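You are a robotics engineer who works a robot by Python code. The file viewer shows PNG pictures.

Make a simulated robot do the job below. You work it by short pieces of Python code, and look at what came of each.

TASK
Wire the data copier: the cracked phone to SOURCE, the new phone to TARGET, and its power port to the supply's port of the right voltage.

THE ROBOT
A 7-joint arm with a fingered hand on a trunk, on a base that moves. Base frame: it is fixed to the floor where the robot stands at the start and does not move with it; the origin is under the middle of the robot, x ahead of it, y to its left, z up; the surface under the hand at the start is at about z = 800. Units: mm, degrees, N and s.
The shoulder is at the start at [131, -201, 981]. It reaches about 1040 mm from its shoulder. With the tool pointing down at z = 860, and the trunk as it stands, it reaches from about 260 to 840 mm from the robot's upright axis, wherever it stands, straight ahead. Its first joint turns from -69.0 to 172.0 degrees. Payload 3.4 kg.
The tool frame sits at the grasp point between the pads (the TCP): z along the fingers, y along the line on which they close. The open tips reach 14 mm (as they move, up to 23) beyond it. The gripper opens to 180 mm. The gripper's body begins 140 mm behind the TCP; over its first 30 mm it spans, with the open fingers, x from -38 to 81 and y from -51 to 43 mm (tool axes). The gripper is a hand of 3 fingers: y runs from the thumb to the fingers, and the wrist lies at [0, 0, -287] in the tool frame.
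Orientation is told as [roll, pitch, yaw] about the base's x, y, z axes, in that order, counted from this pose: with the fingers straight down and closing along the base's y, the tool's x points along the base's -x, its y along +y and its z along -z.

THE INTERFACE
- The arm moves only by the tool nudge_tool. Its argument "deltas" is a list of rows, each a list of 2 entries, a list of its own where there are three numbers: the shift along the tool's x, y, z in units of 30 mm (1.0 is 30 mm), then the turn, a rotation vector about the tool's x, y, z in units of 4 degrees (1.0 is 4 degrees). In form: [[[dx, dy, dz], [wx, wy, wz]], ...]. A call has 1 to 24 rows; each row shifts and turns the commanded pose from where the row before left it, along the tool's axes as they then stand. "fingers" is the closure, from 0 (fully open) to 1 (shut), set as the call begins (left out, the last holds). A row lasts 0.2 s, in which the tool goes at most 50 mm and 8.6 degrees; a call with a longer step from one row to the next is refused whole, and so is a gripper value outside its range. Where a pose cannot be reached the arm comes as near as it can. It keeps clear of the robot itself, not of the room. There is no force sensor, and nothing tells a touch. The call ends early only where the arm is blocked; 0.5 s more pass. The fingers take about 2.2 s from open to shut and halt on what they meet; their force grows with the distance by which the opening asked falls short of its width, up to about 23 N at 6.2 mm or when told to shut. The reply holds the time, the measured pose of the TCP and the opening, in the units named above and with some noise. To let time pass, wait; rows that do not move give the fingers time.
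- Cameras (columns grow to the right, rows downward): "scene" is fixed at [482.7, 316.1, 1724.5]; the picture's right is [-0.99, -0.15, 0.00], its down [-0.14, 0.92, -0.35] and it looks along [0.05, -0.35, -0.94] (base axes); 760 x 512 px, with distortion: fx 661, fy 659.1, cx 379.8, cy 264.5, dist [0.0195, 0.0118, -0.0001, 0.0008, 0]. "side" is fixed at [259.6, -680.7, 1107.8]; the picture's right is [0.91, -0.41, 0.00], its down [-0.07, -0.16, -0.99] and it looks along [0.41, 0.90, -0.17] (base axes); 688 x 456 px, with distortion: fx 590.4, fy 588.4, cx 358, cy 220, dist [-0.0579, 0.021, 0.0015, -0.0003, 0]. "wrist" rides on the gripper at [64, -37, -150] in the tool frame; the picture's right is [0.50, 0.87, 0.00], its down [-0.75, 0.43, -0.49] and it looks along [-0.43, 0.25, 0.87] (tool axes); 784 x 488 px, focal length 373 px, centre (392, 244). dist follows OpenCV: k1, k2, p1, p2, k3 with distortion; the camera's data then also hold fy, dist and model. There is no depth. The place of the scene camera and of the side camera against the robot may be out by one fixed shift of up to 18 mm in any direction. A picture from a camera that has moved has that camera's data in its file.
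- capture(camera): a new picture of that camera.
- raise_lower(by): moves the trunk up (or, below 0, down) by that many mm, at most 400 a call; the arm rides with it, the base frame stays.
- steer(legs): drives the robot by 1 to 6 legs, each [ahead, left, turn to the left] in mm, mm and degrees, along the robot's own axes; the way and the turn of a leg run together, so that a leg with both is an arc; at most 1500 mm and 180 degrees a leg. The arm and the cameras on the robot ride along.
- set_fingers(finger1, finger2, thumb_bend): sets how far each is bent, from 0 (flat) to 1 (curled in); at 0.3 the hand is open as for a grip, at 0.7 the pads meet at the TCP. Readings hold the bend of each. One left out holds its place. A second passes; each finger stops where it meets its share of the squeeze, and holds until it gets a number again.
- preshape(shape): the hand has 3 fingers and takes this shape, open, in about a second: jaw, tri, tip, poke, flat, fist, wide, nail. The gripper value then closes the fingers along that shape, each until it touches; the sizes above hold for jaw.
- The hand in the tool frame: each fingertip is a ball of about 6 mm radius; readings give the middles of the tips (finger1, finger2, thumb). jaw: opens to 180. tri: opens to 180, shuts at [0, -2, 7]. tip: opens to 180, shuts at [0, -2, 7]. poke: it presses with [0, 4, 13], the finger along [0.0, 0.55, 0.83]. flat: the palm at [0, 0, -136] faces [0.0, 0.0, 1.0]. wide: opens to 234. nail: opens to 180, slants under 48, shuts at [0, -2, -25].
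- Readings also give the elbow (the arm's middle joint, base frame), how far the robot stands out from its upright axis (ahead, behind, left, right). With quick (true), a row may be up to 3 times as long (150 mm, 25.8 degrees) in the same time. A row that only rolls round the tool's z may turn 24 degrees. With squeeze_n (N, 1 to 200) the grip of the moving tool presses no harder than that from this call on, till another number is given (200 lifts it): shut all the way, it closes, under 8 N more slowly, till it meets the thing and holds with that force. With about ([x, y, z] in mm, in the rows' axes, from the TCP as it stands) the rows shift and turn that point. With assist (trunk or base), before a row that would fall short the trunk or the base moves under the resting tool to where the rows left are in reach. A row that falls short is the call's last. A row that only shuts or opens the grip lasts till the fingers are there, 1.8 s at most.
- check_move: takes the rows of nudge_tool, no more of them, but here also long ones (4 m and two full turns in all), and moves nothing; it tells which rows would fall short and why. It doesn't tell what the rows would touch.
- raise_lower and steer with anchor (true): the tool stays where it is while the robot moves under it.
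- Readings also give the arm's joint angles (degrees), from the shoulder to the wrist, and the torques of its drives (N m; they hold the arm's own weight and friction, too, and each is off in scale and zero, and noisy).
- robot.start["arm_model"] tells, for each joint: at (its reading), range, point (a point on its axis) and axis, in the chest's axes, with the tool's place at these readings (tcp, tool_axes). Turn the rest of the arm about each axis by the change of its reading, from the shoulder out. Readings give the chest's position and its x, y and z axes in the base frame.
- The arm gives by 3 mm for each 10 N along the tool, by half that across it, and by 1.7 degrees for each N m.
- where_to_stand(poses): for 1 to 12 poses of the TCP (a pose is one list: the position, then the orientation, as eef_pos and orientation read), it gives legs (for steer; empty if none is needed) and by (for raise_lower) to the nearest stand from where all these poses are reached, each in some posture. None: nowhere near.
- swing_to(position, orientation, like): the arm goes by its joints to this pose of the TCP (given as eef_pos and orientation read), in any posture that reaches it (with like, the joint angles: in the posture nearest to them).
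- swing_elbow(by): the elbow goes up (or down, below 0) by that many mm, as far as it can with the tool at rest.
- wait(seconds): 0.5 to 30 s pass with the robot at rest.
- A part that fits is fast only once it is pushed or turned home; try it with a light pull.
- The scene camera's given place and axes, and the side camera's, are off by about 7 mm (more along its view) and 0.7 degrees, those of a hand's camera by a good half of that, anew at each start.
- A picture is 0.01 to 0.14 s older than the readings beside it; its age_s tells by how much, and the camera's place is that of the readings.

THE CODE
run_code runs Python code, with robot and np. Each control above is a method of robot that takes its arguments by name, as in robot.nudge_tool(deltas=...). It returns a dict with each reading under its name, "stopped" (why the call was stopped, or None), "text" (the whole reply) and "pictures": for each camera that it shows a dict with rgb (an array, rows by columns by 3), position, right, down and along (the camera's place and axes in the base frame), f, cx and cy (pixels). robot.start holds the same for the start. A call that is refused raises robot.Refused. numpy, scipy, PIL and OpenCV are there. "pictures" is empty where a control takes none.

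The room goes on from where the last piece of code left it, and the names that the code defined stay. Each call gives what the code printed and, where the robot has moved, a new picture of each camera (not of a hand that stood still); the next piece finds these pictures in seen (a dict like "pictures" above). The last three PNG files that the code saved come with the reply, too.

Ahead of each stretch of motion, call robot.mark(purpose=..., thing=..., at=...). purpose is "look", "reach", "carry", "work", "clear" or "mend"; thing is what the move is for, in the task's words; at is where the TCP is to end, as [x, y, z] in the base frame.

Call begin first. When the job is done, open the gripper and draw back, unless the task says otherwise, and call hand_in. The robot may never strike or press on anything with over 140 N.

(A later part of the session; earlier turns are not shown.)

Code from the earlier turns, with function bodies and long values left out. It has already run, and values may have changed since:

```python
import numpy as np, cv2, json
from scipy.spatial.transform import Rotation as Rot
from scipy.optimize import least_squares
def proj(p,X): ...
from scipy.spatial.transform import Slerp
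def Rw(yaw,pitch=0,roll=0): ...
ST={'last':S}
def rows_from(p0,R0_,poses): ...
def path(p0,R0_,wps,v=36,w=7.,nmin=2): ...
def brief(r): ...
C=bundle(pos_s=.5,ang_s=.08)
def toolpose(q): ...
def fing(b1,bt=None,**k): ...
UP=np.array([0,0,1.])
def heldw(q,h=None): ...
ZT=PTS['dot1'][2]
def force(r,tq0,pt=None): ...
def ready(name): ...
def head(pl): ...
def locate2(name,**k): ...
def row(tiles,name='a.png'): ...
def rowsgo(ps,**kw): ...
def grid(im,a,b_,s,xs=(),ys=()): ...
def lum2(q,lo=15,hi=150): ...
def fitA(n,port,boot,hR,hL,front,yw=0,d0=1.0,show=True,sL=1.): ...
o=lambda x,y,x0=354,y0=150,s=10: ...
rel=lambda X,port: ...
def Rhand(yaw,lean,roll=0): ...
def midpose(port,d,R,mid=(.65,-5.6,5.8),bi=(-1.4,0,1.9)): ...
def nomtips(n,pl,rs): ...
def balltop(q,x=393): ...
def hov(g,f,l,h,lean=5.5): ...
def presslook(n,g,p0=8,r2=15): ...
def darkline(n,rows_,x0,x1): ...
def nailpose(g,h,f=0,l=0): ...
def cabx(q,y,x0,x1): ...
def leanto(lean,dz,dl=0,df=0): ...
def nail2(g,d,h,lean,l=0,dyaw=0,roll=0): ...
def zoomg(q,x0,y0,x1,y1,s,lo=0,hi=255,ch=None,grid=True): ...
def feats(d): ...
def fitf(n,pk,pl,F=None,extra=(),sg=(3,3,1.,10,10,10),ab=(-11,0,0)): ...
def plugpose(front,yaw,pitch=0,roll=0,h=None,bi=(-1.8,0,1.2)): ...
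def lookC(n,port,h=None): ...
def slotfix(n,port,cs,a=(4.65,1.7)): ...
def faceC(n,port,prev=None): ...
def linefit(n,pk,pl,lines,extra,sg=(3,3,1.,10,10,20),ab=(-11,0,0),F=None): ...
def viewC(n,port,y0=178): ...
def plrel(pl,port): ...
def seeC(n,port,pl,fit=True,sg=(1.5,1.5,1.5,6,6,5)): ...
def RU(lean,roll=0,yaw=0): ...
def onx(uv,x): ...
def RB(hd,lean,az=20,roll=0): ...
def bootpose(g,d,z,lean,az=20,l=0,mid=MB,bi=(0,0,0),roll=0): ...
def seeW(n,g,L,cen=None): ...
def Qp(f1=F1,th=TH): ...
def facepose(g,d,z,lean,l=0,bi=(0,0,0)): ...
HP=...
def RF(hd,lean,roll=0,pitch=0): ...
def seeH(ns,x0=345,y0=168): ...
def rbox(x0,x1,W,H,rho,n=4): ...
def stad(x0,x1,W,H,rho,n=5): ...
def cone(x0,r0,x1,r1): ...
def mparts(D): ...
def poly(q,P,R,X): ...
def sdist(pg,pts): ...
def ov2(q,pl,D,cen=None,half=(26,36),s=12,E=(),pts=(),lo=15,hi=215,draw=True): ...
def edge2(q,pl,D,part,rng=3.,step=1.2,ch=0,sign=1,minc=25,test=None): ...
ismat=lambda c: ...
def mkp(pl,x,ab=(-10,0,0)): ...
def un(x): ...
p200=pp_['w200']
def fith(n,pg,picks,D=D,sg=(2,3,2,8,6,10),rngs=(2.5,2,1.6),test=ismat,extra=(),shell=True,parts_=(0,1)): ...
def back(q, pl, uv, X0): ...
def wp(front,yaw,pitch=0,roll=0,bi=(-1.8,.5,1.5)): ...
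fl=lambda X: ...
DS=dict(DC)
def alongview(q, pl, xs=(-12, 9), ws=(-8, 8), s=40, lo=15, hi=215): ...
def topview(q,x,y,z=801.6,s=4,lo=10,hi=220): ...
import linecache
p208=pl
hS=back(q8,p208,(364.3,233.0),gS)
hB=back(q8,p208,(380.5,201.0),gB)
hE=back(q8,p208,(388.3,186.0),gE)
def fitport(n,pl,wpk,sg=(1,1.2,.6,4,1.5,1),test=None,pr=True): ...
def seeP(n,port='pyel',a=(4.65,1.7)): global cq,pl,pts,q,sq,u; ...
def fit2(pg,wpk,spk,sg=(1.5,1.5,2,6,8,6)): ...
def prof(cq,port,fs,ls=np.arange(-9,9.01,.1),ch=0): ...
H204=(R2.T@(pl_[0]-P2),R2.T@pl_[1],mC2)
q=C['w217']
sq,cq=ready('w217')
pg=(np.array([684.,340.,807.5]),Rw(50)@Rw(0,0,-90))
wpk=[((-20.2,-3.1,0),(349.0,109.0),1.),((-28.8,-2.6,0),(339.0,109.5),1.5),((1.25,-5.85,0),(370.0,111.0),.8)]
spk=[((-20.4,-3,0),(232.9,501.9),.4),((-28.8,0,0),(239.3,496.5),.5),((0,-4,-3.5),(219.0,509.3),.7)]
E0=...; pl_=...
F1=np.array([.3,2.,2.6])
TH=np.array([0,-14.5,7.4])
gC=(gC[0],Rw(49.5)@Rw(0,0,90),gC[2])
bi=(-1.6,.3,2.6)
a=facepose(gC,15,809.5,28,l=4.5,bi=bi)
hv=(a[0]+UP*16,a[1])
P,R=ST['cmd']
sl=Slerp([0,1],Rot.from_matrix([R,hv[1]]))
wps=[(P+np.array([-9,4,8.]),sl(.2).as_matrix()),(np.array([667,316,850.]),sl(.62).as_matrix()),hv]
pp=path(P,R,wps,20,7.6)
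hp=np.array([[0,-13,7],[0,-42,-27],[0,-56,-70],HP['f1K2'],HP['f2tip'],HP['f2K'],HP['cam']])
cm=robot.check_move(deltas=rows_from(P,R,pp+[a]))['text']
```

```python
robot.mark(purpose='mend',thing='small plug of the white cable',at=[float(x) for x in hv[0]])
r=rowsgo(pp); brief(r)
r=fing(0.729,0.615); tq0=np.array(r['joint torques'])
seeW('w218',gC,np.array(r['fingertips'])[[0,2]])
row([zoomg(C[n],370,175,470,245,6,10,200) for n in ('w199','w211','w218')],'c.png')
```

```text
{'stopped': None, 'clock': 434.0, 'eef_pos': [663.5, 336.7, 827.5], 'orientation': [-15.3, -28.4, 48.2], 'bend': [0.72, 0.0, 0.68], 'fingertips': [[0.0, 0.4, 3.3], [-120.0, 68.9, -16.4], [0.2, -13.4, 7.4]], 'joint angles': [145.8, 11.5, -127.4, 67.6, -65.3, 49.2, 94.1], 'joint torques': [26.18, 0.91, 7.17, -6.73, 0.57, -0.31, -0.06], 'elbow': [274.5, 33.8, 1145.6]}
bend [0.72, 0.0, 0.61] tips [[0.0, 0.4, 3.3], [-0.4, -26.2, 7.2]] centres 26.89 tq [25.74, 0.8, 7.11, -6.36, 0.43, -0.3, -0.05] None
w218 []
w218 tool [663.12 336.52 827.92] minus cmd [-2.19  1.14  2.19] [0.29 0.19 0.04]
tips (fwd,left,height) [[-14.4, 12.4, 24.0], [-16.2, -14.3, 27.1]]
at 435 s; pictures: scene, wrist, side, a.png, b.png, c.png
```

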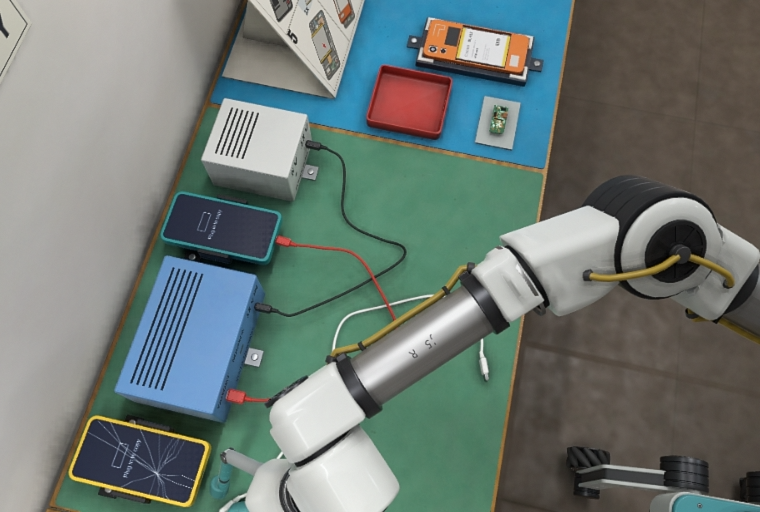

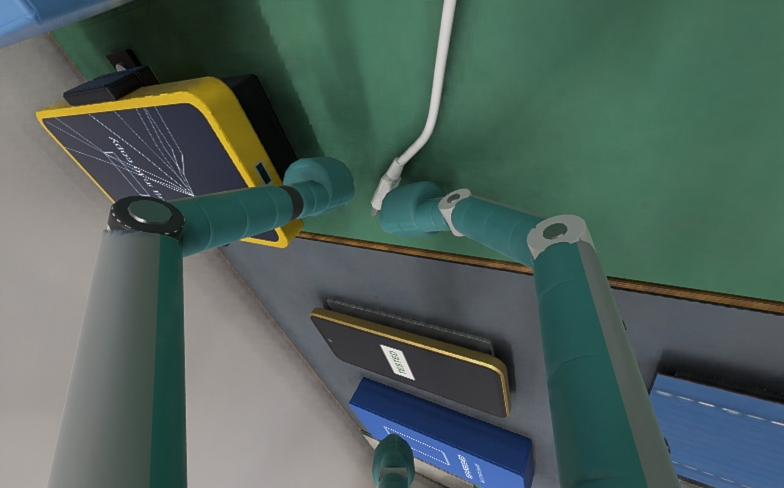

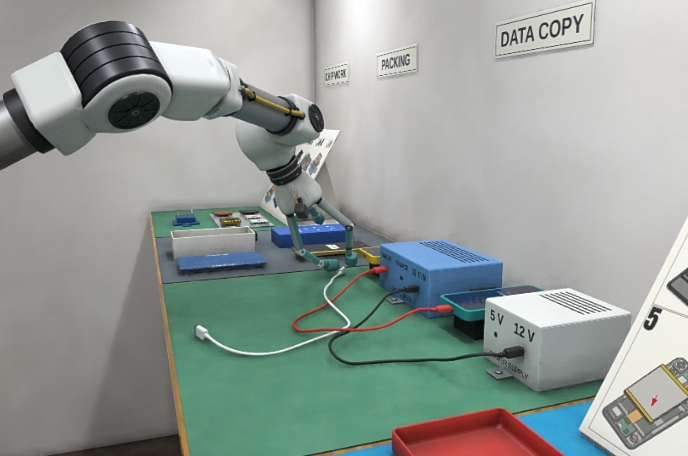

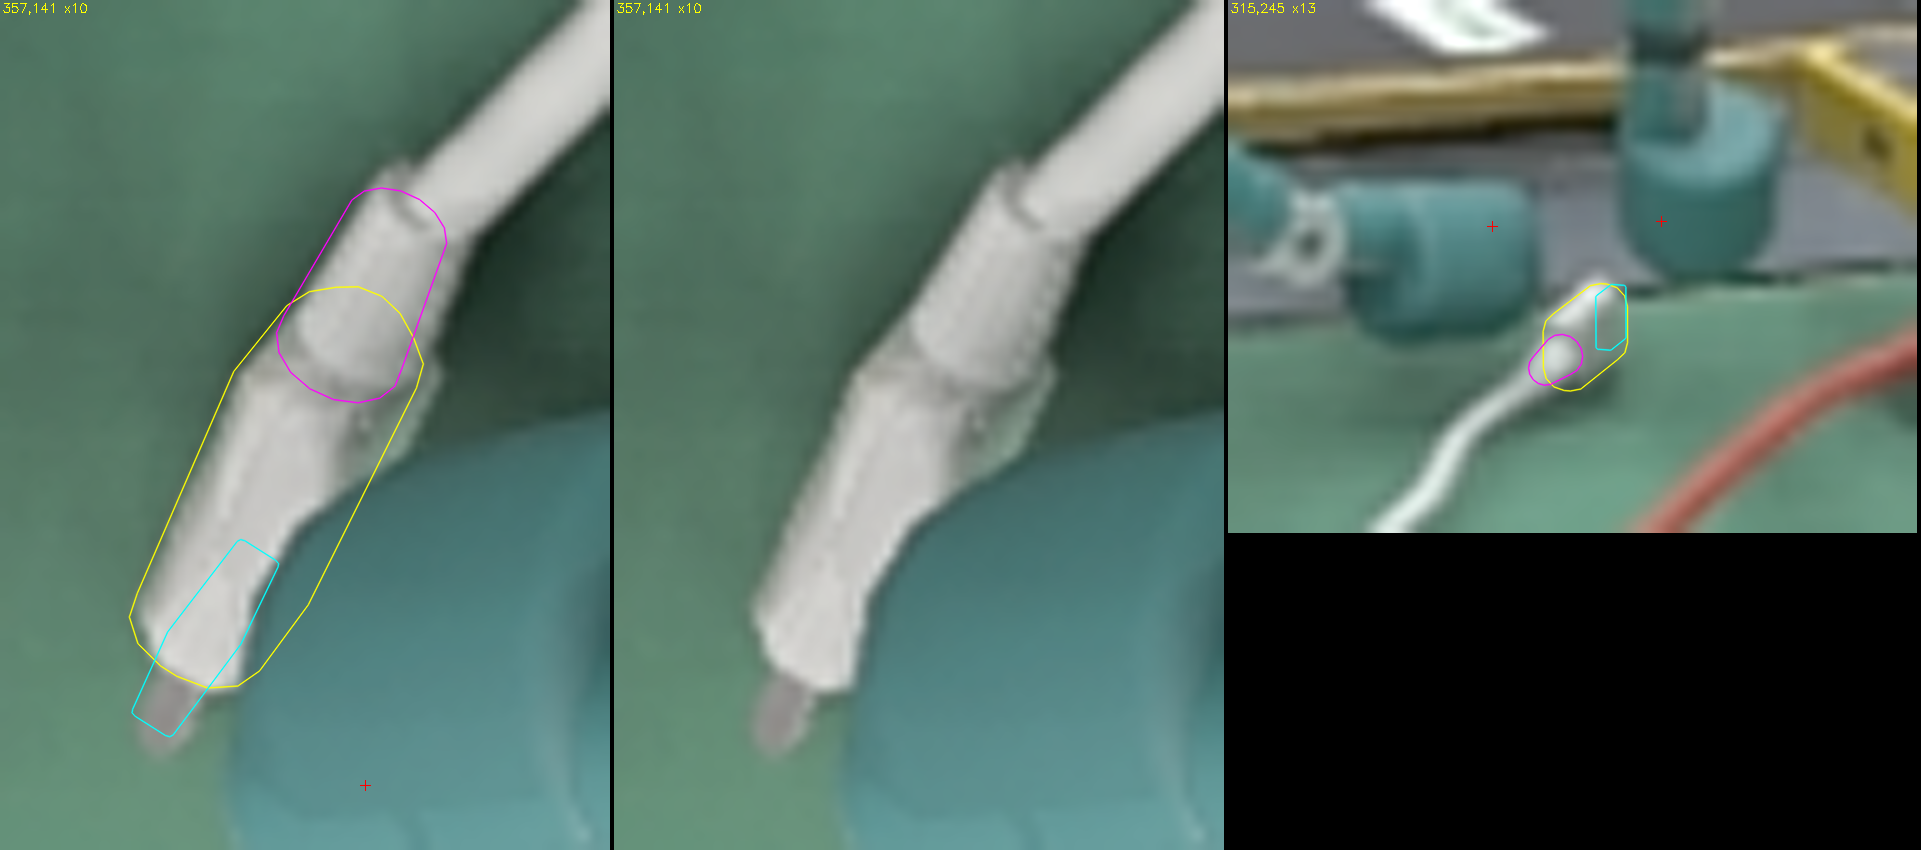

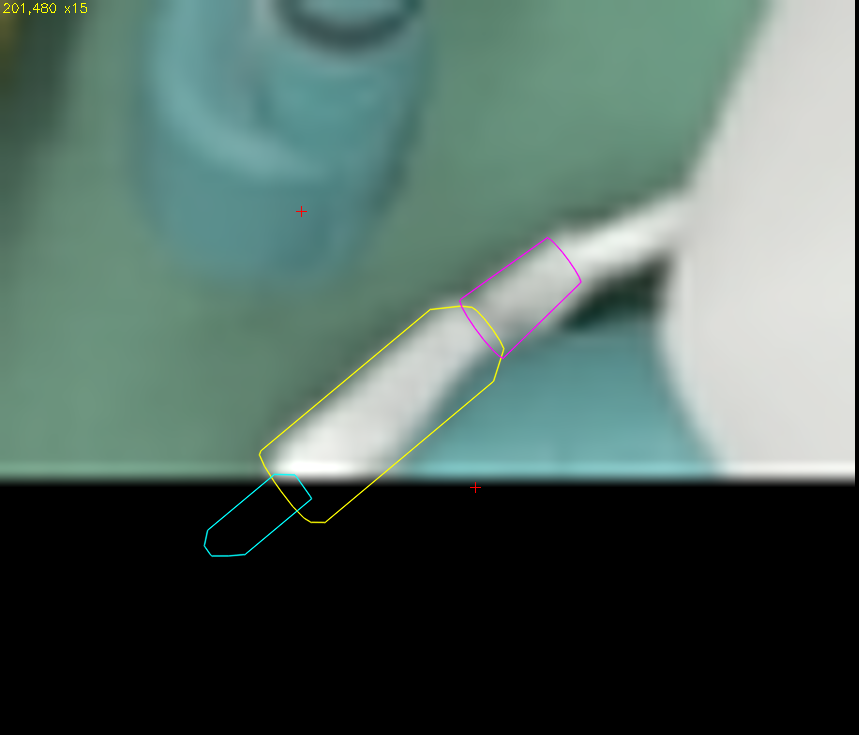

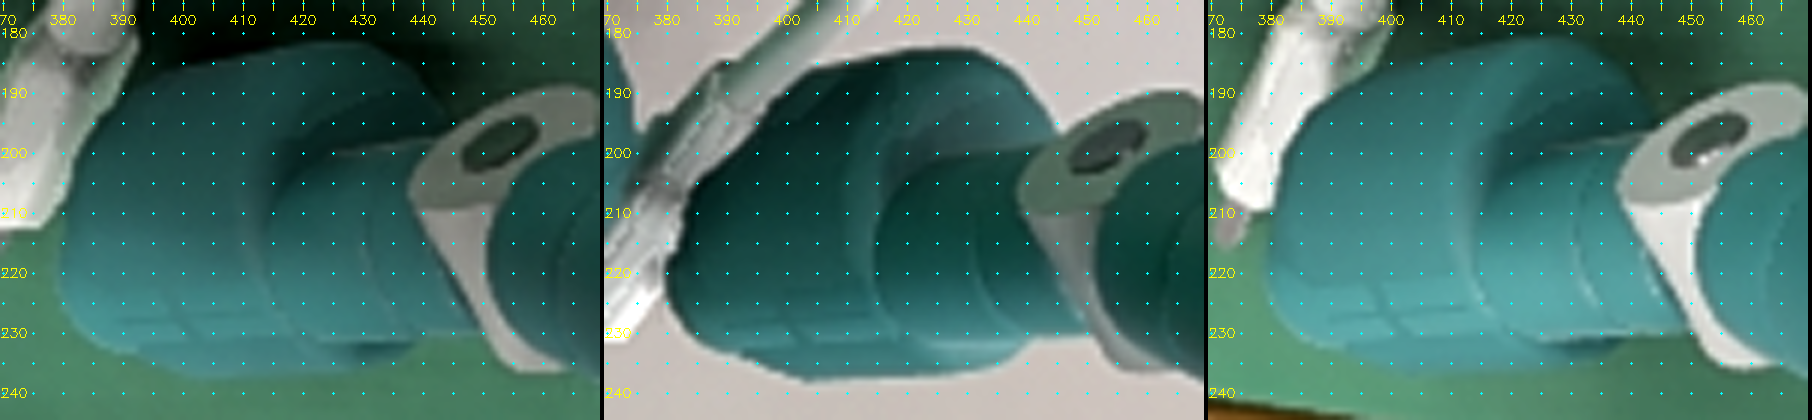

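```python
q=C['w218']; pl=(gC[0]+Rw(49.5)@[0,.7,0],gC[1]@Rw(0,0,180))
wpk=[(hS,(373.0,213.3),.4),(hB,(390.3,178.3),.5),(hE,(398.0,162.8),.6)]
sq,cq=ready('w218'); spk=[((-20.4,-3,0),(232.9,501.9),.8)]
pl_=fit2(pl,wpk,spk,sg=(2,2,.15,4,.5,2)); print(pl_[0],Rot.from_matrix(pl_[1]).as_euler('ZYX',degrees=True))
gC=(pl_[0].copy(),Rw(head(pl_))@Rw(0,0,90),gC[2])
L=np.array([[.3,0,4.],[0,-17,7.3]])
for n,g in (('w200',p200),('w208',p208),('w218',gC)):
    P,R=toolpose(C[n]); T=P+L@R.T; d=(T-g[0])@Rw(head(g)); d[:,2]=T[:,2]-ZT; print(n,d.round(1).tolist(),head(g),Rot.from_matrix(g[1]).as_euler('ZYX',degrees=True).round(1))
P,R=toolpose(C['w201']); print((P+L@R.T)[:,2]-ZT)
row([ov2(q,pl_,DS,half=(22,34),s=11),zoomg(C['w200'],350,170,400,240,11,15,215),zoomg(C['w201'],350,175,410,250,10,15,215)])
```

```text
y [-0.86  0.39 -0.01 -0.46 -1.31 -0.02] sd [0.36 0.22 0.15 0.7  1.06 1.99] res [ 0.7 -1.2 -0.8  0.8 -0.2  0.7  1.3 -1. ]
[681.95 340.27 807.97] [ 49.04  -1.31 -90.02]
w200 [[-12.5, 11.1, 7.6], [-13.6, -6.1, 9.0]] 170.1529065735575 [170.2   0.   90. ]
w208 [[-14.3, 8.2, 9.6], [-14.7, -9.1, 10.1]] 47.25606910102757 [ 47.3   0.  -91.5]
w218 [[-13.6, 10.7, 23.4], [-14.2, -6.6, 24.7]] 49.041921482269714 [49.  0. 90.]
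[7.33 8.88]
at 435 s; pictures: a.png
```

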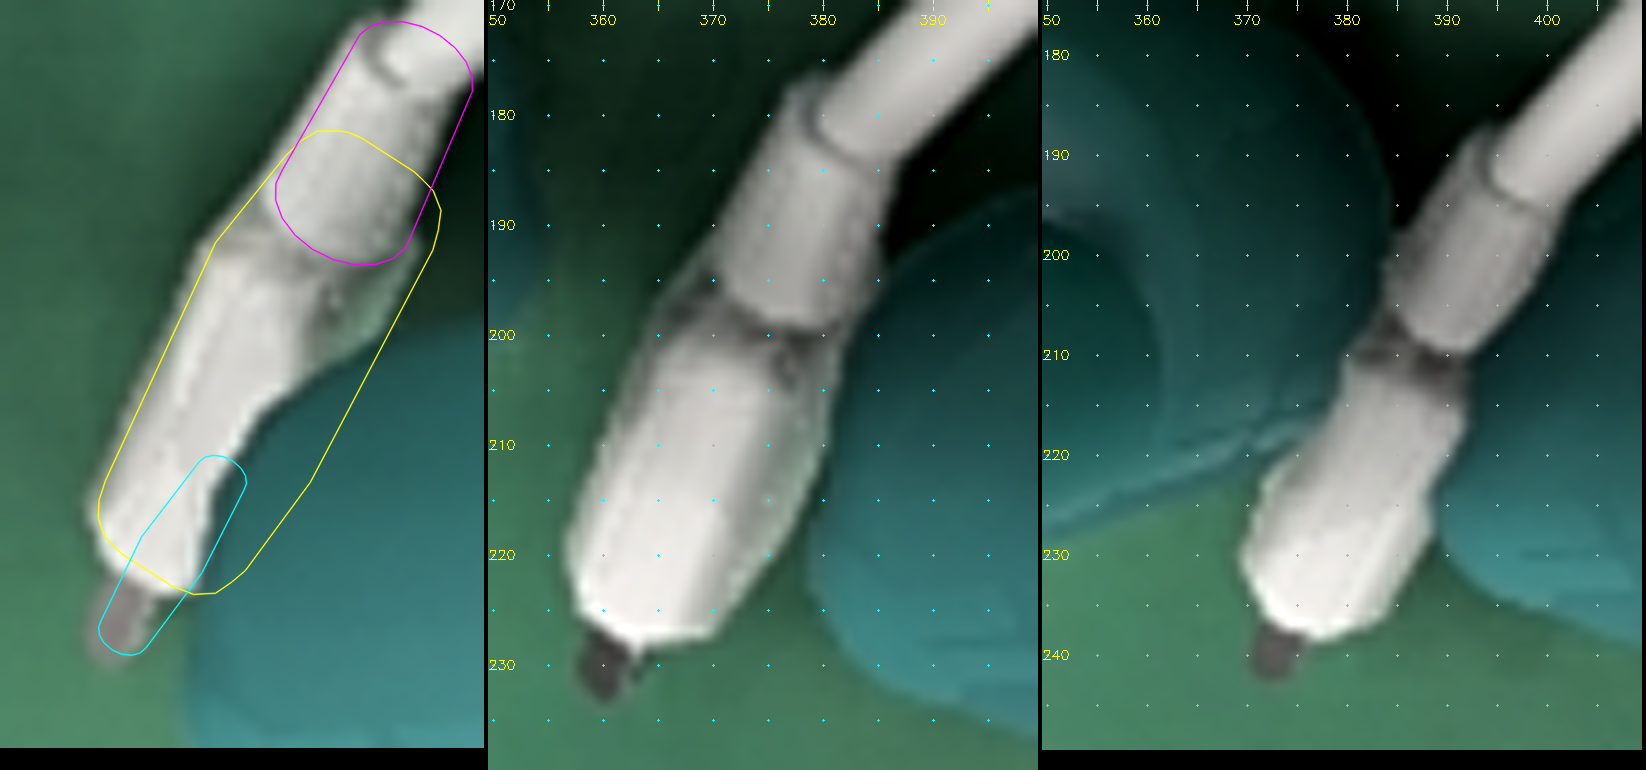

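```python
B_=Rw(head(gC)); P,R=ST['cmd']
ds=[(-.2,0,-4),(-.6,-.3,-10.5),(-.9,-.9,-15),(-1,-1.9,-16.3)]
robot.mark(purpose='reach',thing='small plug of the white cable',at=[float(x) for x in P+B_@np.array(ds[-1])])
r=rowsgo([(P+B_@np.array(d,float),R) for d in ds]); brief(r); print(force(r,tq0))
seeW('w219',gC,L)
```

```text
{'stopped': None, 'clock': 436.1, 'eef_pos': [664.4, 335.1, 813.1], 'orientation': [-15.3, -28.4, 48.2], 'bend': [0.72, 0.0, 0.61], 'fingertips': [[0.0, 0.4, 3.3], [-120.0, 68.9, -16.4], [-0.4, -26.2, 7.2]], 'joint angles': [143.6, 12.5, -125.1, 68.0, -69.1, 49.6, 95.7], 'joint torques': [25.77, 1.57, 7.3, -5.74, 0.37, -0.33, -0.05], 'elbow': [281.6, 25.7, 1134.5]}
[ 0.14  0.1  -0.26]
w219 []
w219 tool [663.91 334.83 812.88] minus cmd [-2.18  1.46  3.45] [ 0.29  0.18 -0.01]
tips (fwd,left,height) [[-14.4, 9.0, 8.3], [-15.0, -8.3, 9.6]]
at 436 s; pictures: scene, wrist, side, a.png, b.png
```

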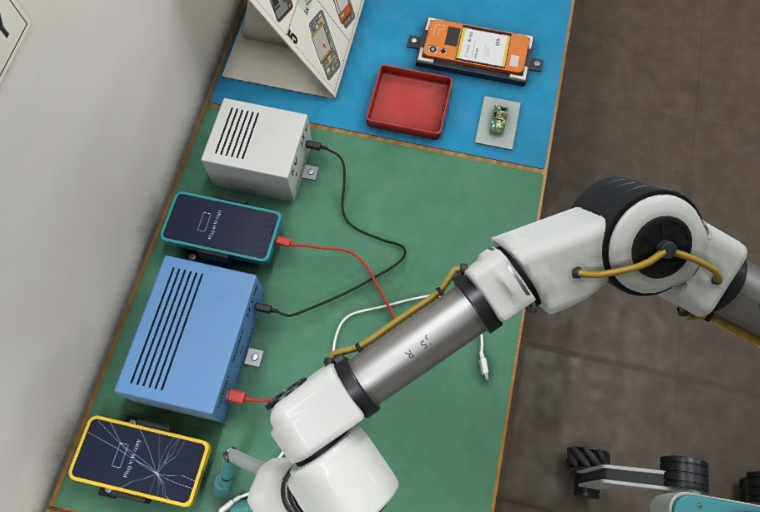

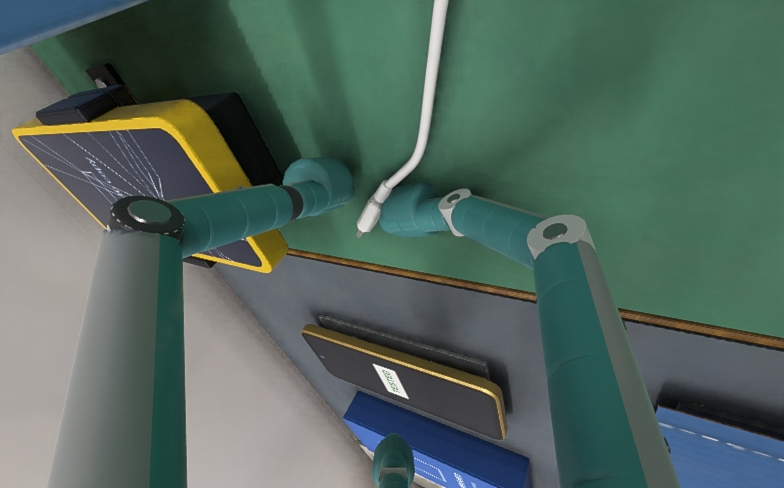

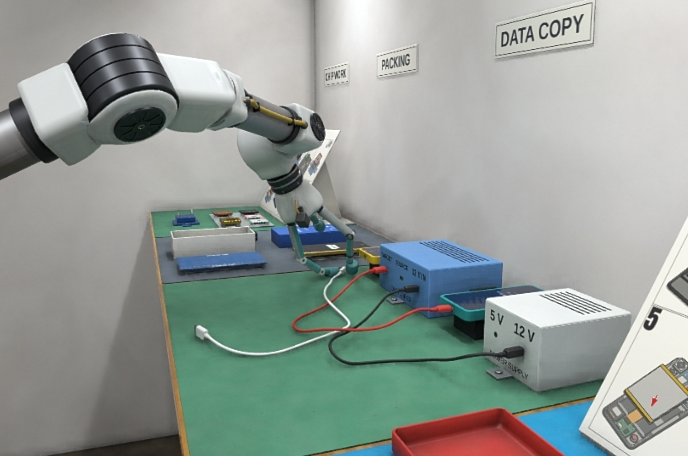

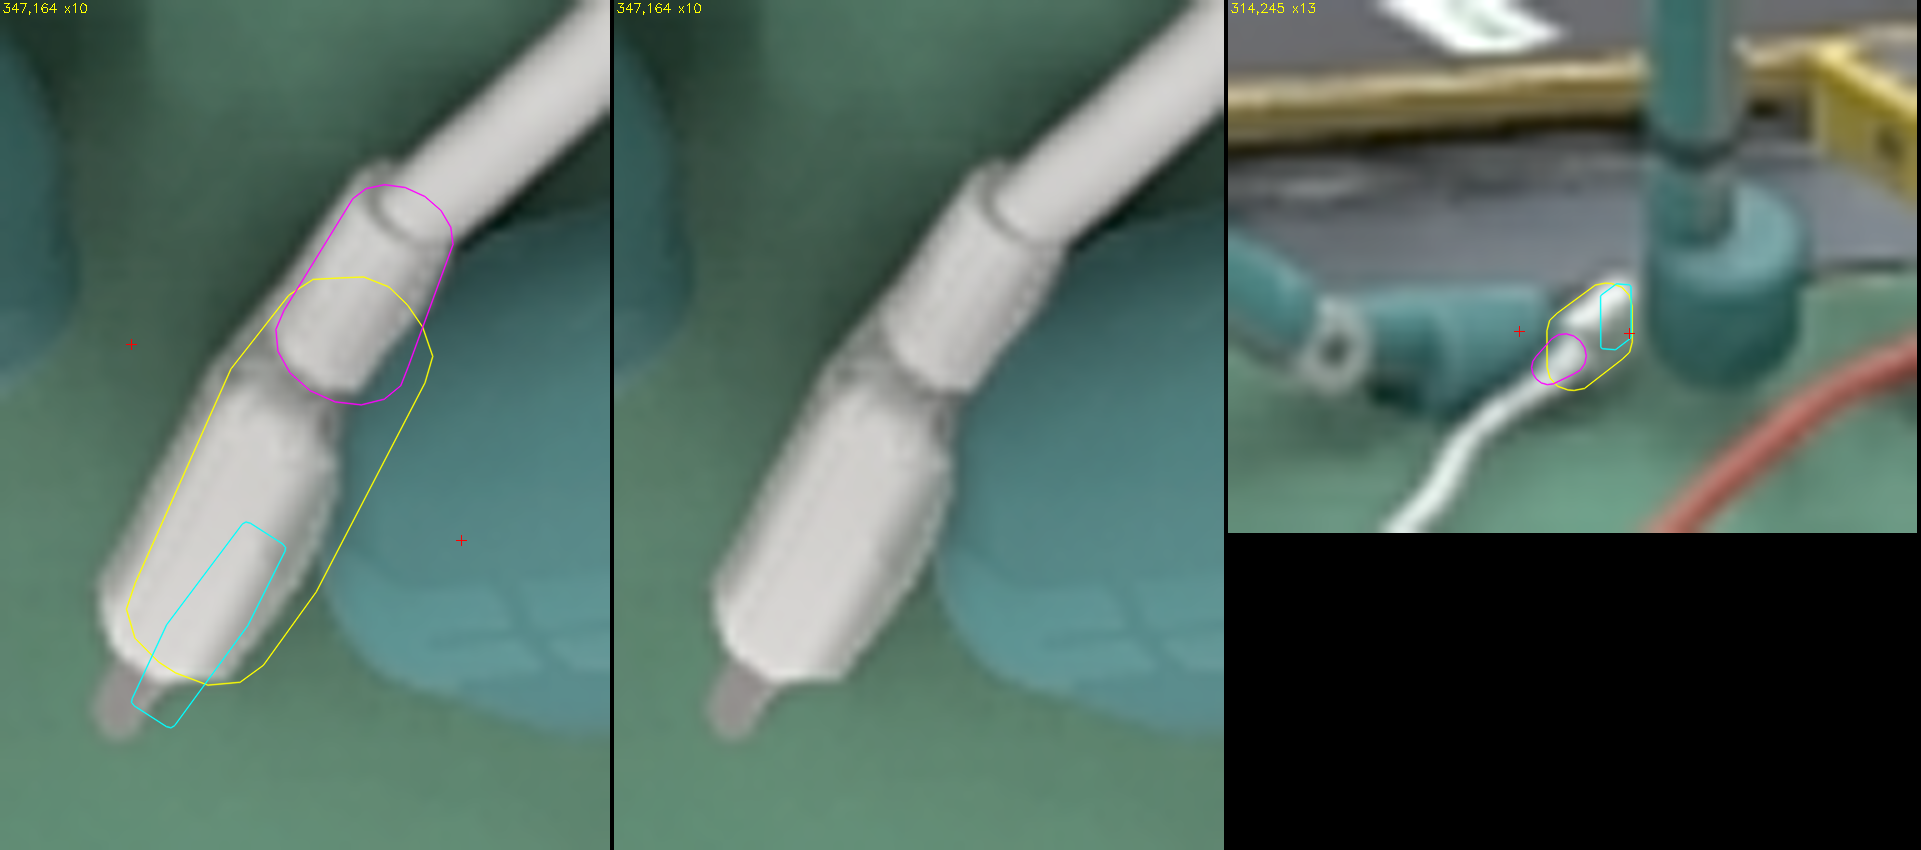

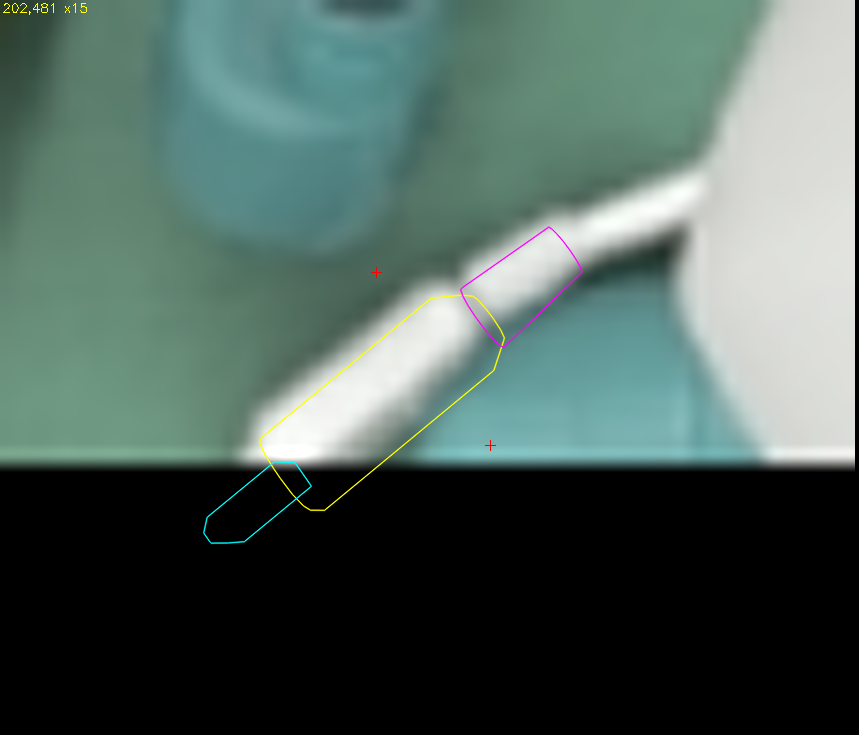

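```python
P,R=ST['cmd']
r=rowsgo([(P+B_@np.array([0,-.2,-1.2]),R)]); print(r['eef_pos'],'F',force(r,tq0))
r=robot.set_fingers(thumb_bend=0.689); ST['last']=r; print(r['fingertips'],r['bend'],'F',force(r,tq0))
locate2('w220'); seeH(['w219','w220','w201'],350,172)
```

```text
[665.9, 334.0, 810.5] F [ 0.25 -0.05 -0.08]
[[1.1, 4.0, 5.0], [-120.0, 68.9, -16.4], [0.5, -12.6, 8.9]] [0.71, 0.0, 0.68] F [-0.22  0.02 -2.47]
w220 []
w220 tool [665.23 334.08 811.83] minus cmd [-1.01  0.84  3.6 ] [0.3  0.05 0.05]
at 438 s; pictures: scene, wrist, side, a.png, b.png
```

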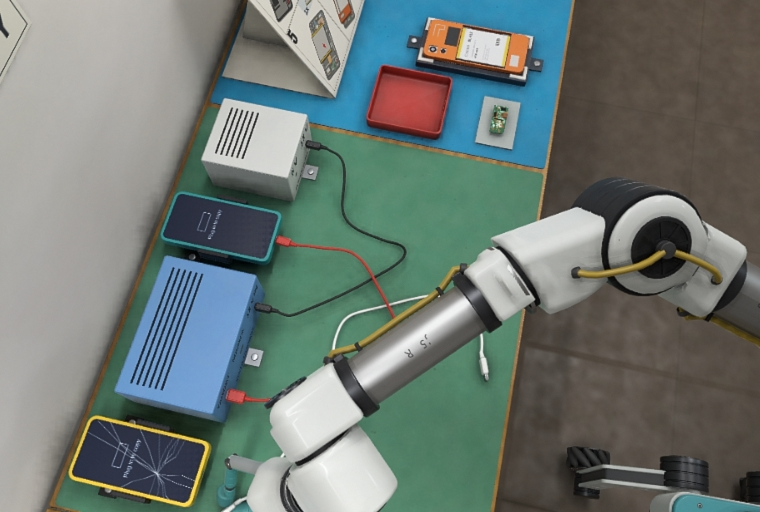

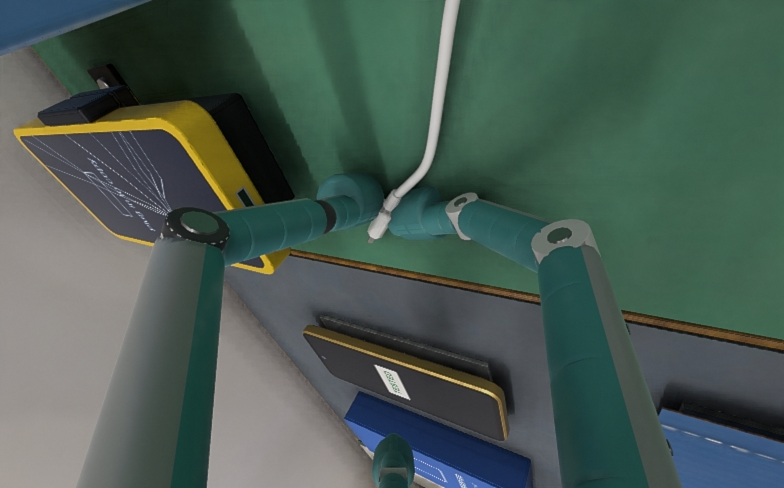

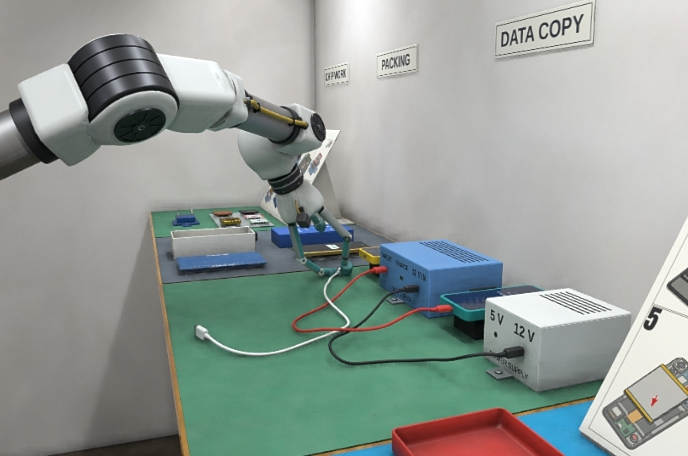

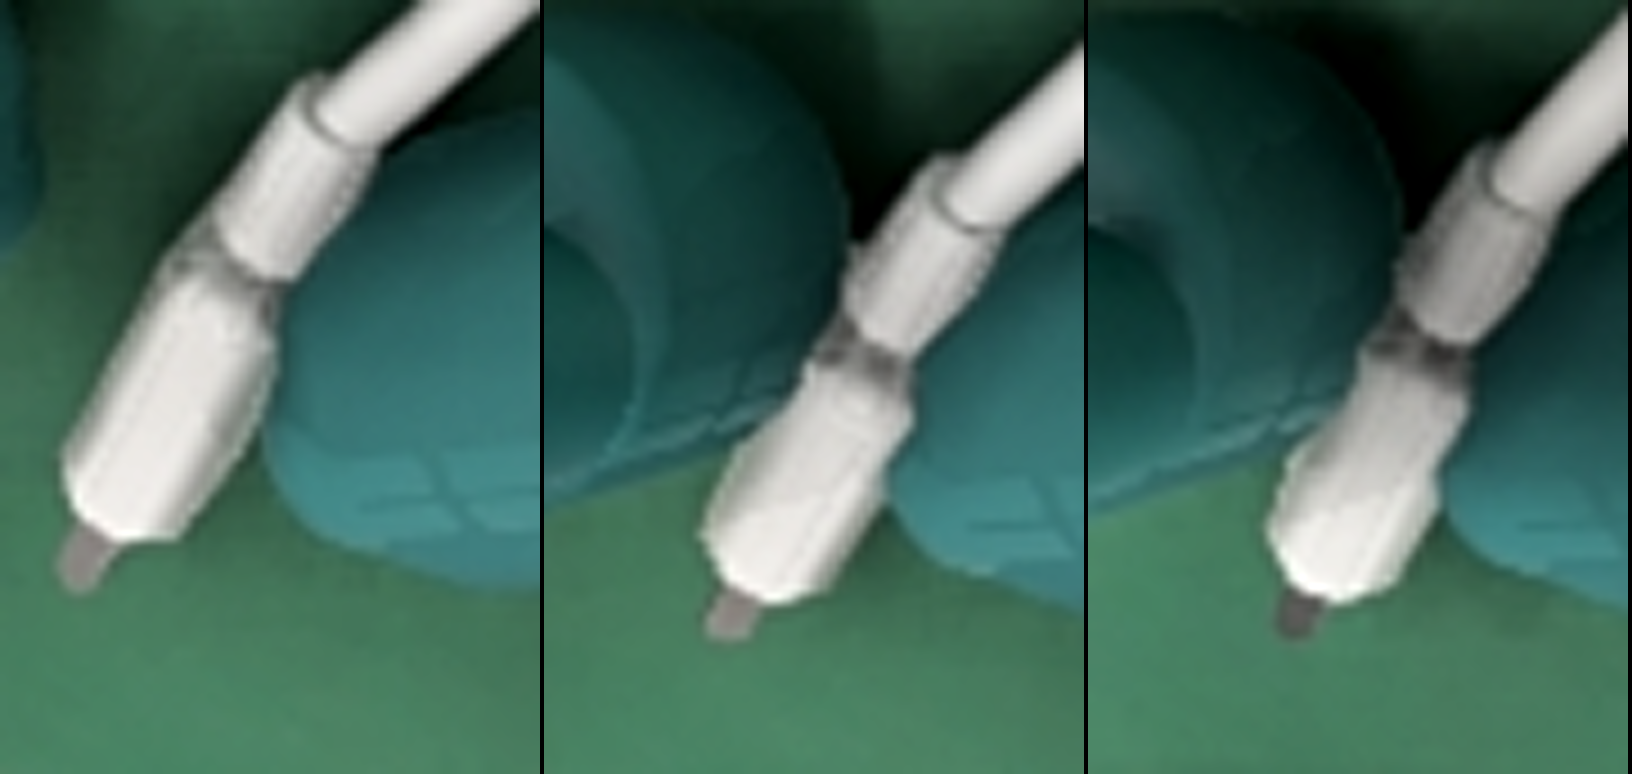

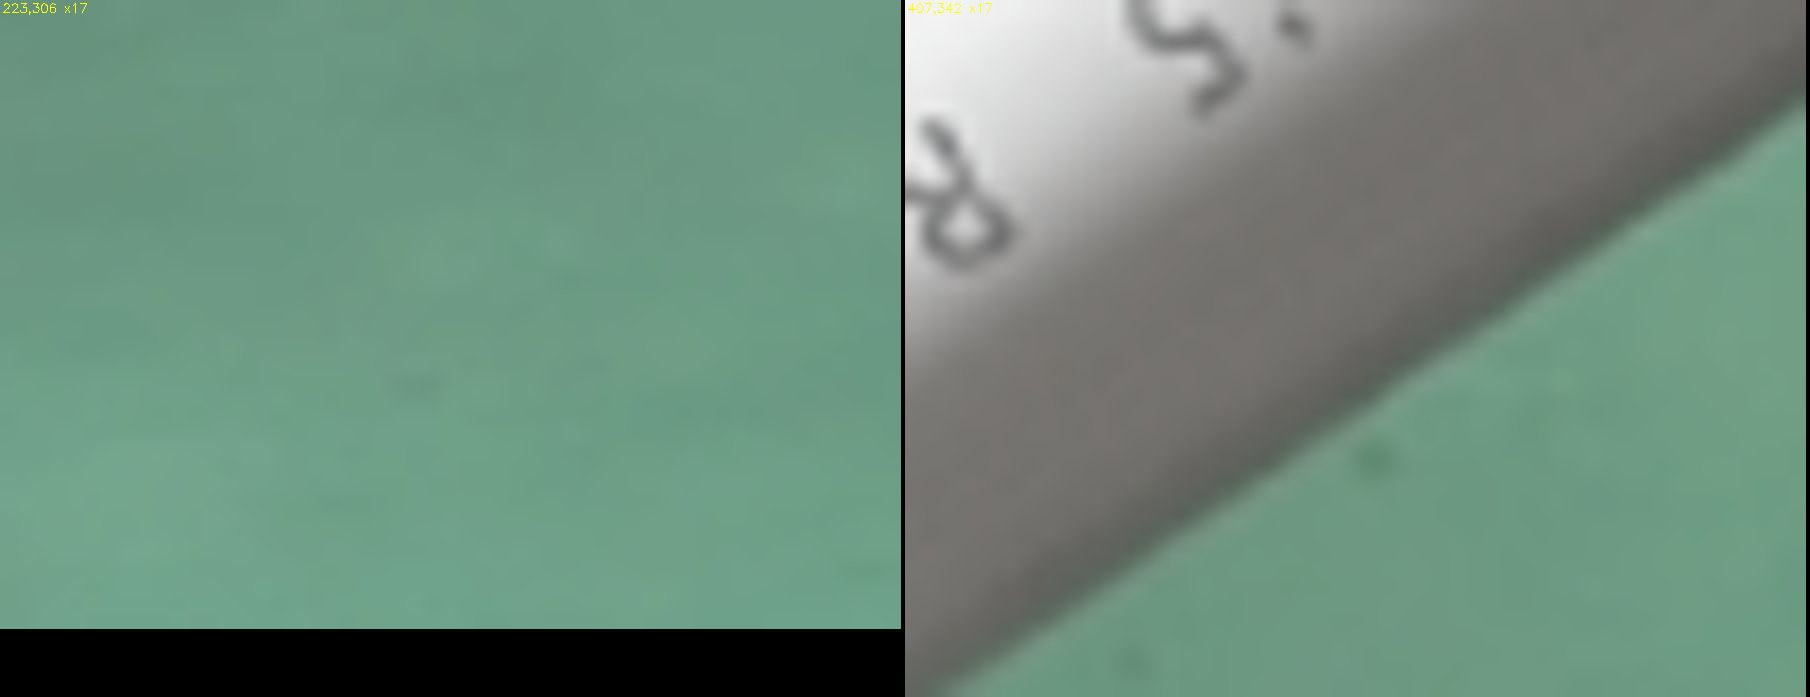

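```python
P,R=ST['cmd']; dl=np.array([-5.,-5,0])
robot.mark(purpose='carry',thing='small plug of the white cable',at=[float(x) for x in P+[0,0,22]+dl])
r=rowsgo([(P+[0,0,3],R),(P+[0,0,9]+dl*.15,R),(P+[0,0,17]+dl*.55,R),(P+[0,0,22]+dl,R)]); brief(r)
locate2('w221'); q=C['w221']; sq,cq=ready('w221')
row([zoomg(C[n],360,180,410,250,12,15,215) for n in ('w220','w221','w202')])
a1=alongview(q,heldw(q,H204),xs=(-14,16),s=30,lo=120,hi=225); a2=alongview(C['w202'],heldw(C['w202'],H204),xs=(-14,16),s=30,lo=120,hi=225); row([a1[0],a2[0]],'b.png')
```

```text
{'stopped': None, 'clock': 439.4, 'eef_pos': [659.4, 327.9, 831.6], 'orientation': [-15.2, -28.4, 48.1], 'bend': [0.71, 0.0, 0.68], 'fingertips': [[1.0, 2.5, 4.8], [-120.0, 68.9, -16.4], [0.5, -12.6, 8.9]], 'joint angles': [145.1, 13.6, -124.3, 68.7, -68.6, 51.2, 95.0], 'joint torques': [26.52, 1.5, 7.86, -6.45, 0.56, -0.24, -0.12], 'elbow': [277.7, 18.7, 1142.7]}
w221 []
w221 tool [659.2  328.16 832.04] minus cmd [-2.04 -0.09  1.82] [0.29 0.21 0.03]
view angle about axis -1.1 off axis 37.9
view angle about axis -1.1 off axis 37.9
at 439 s; pictures: scene, wrist, side, a.png, b.png
```

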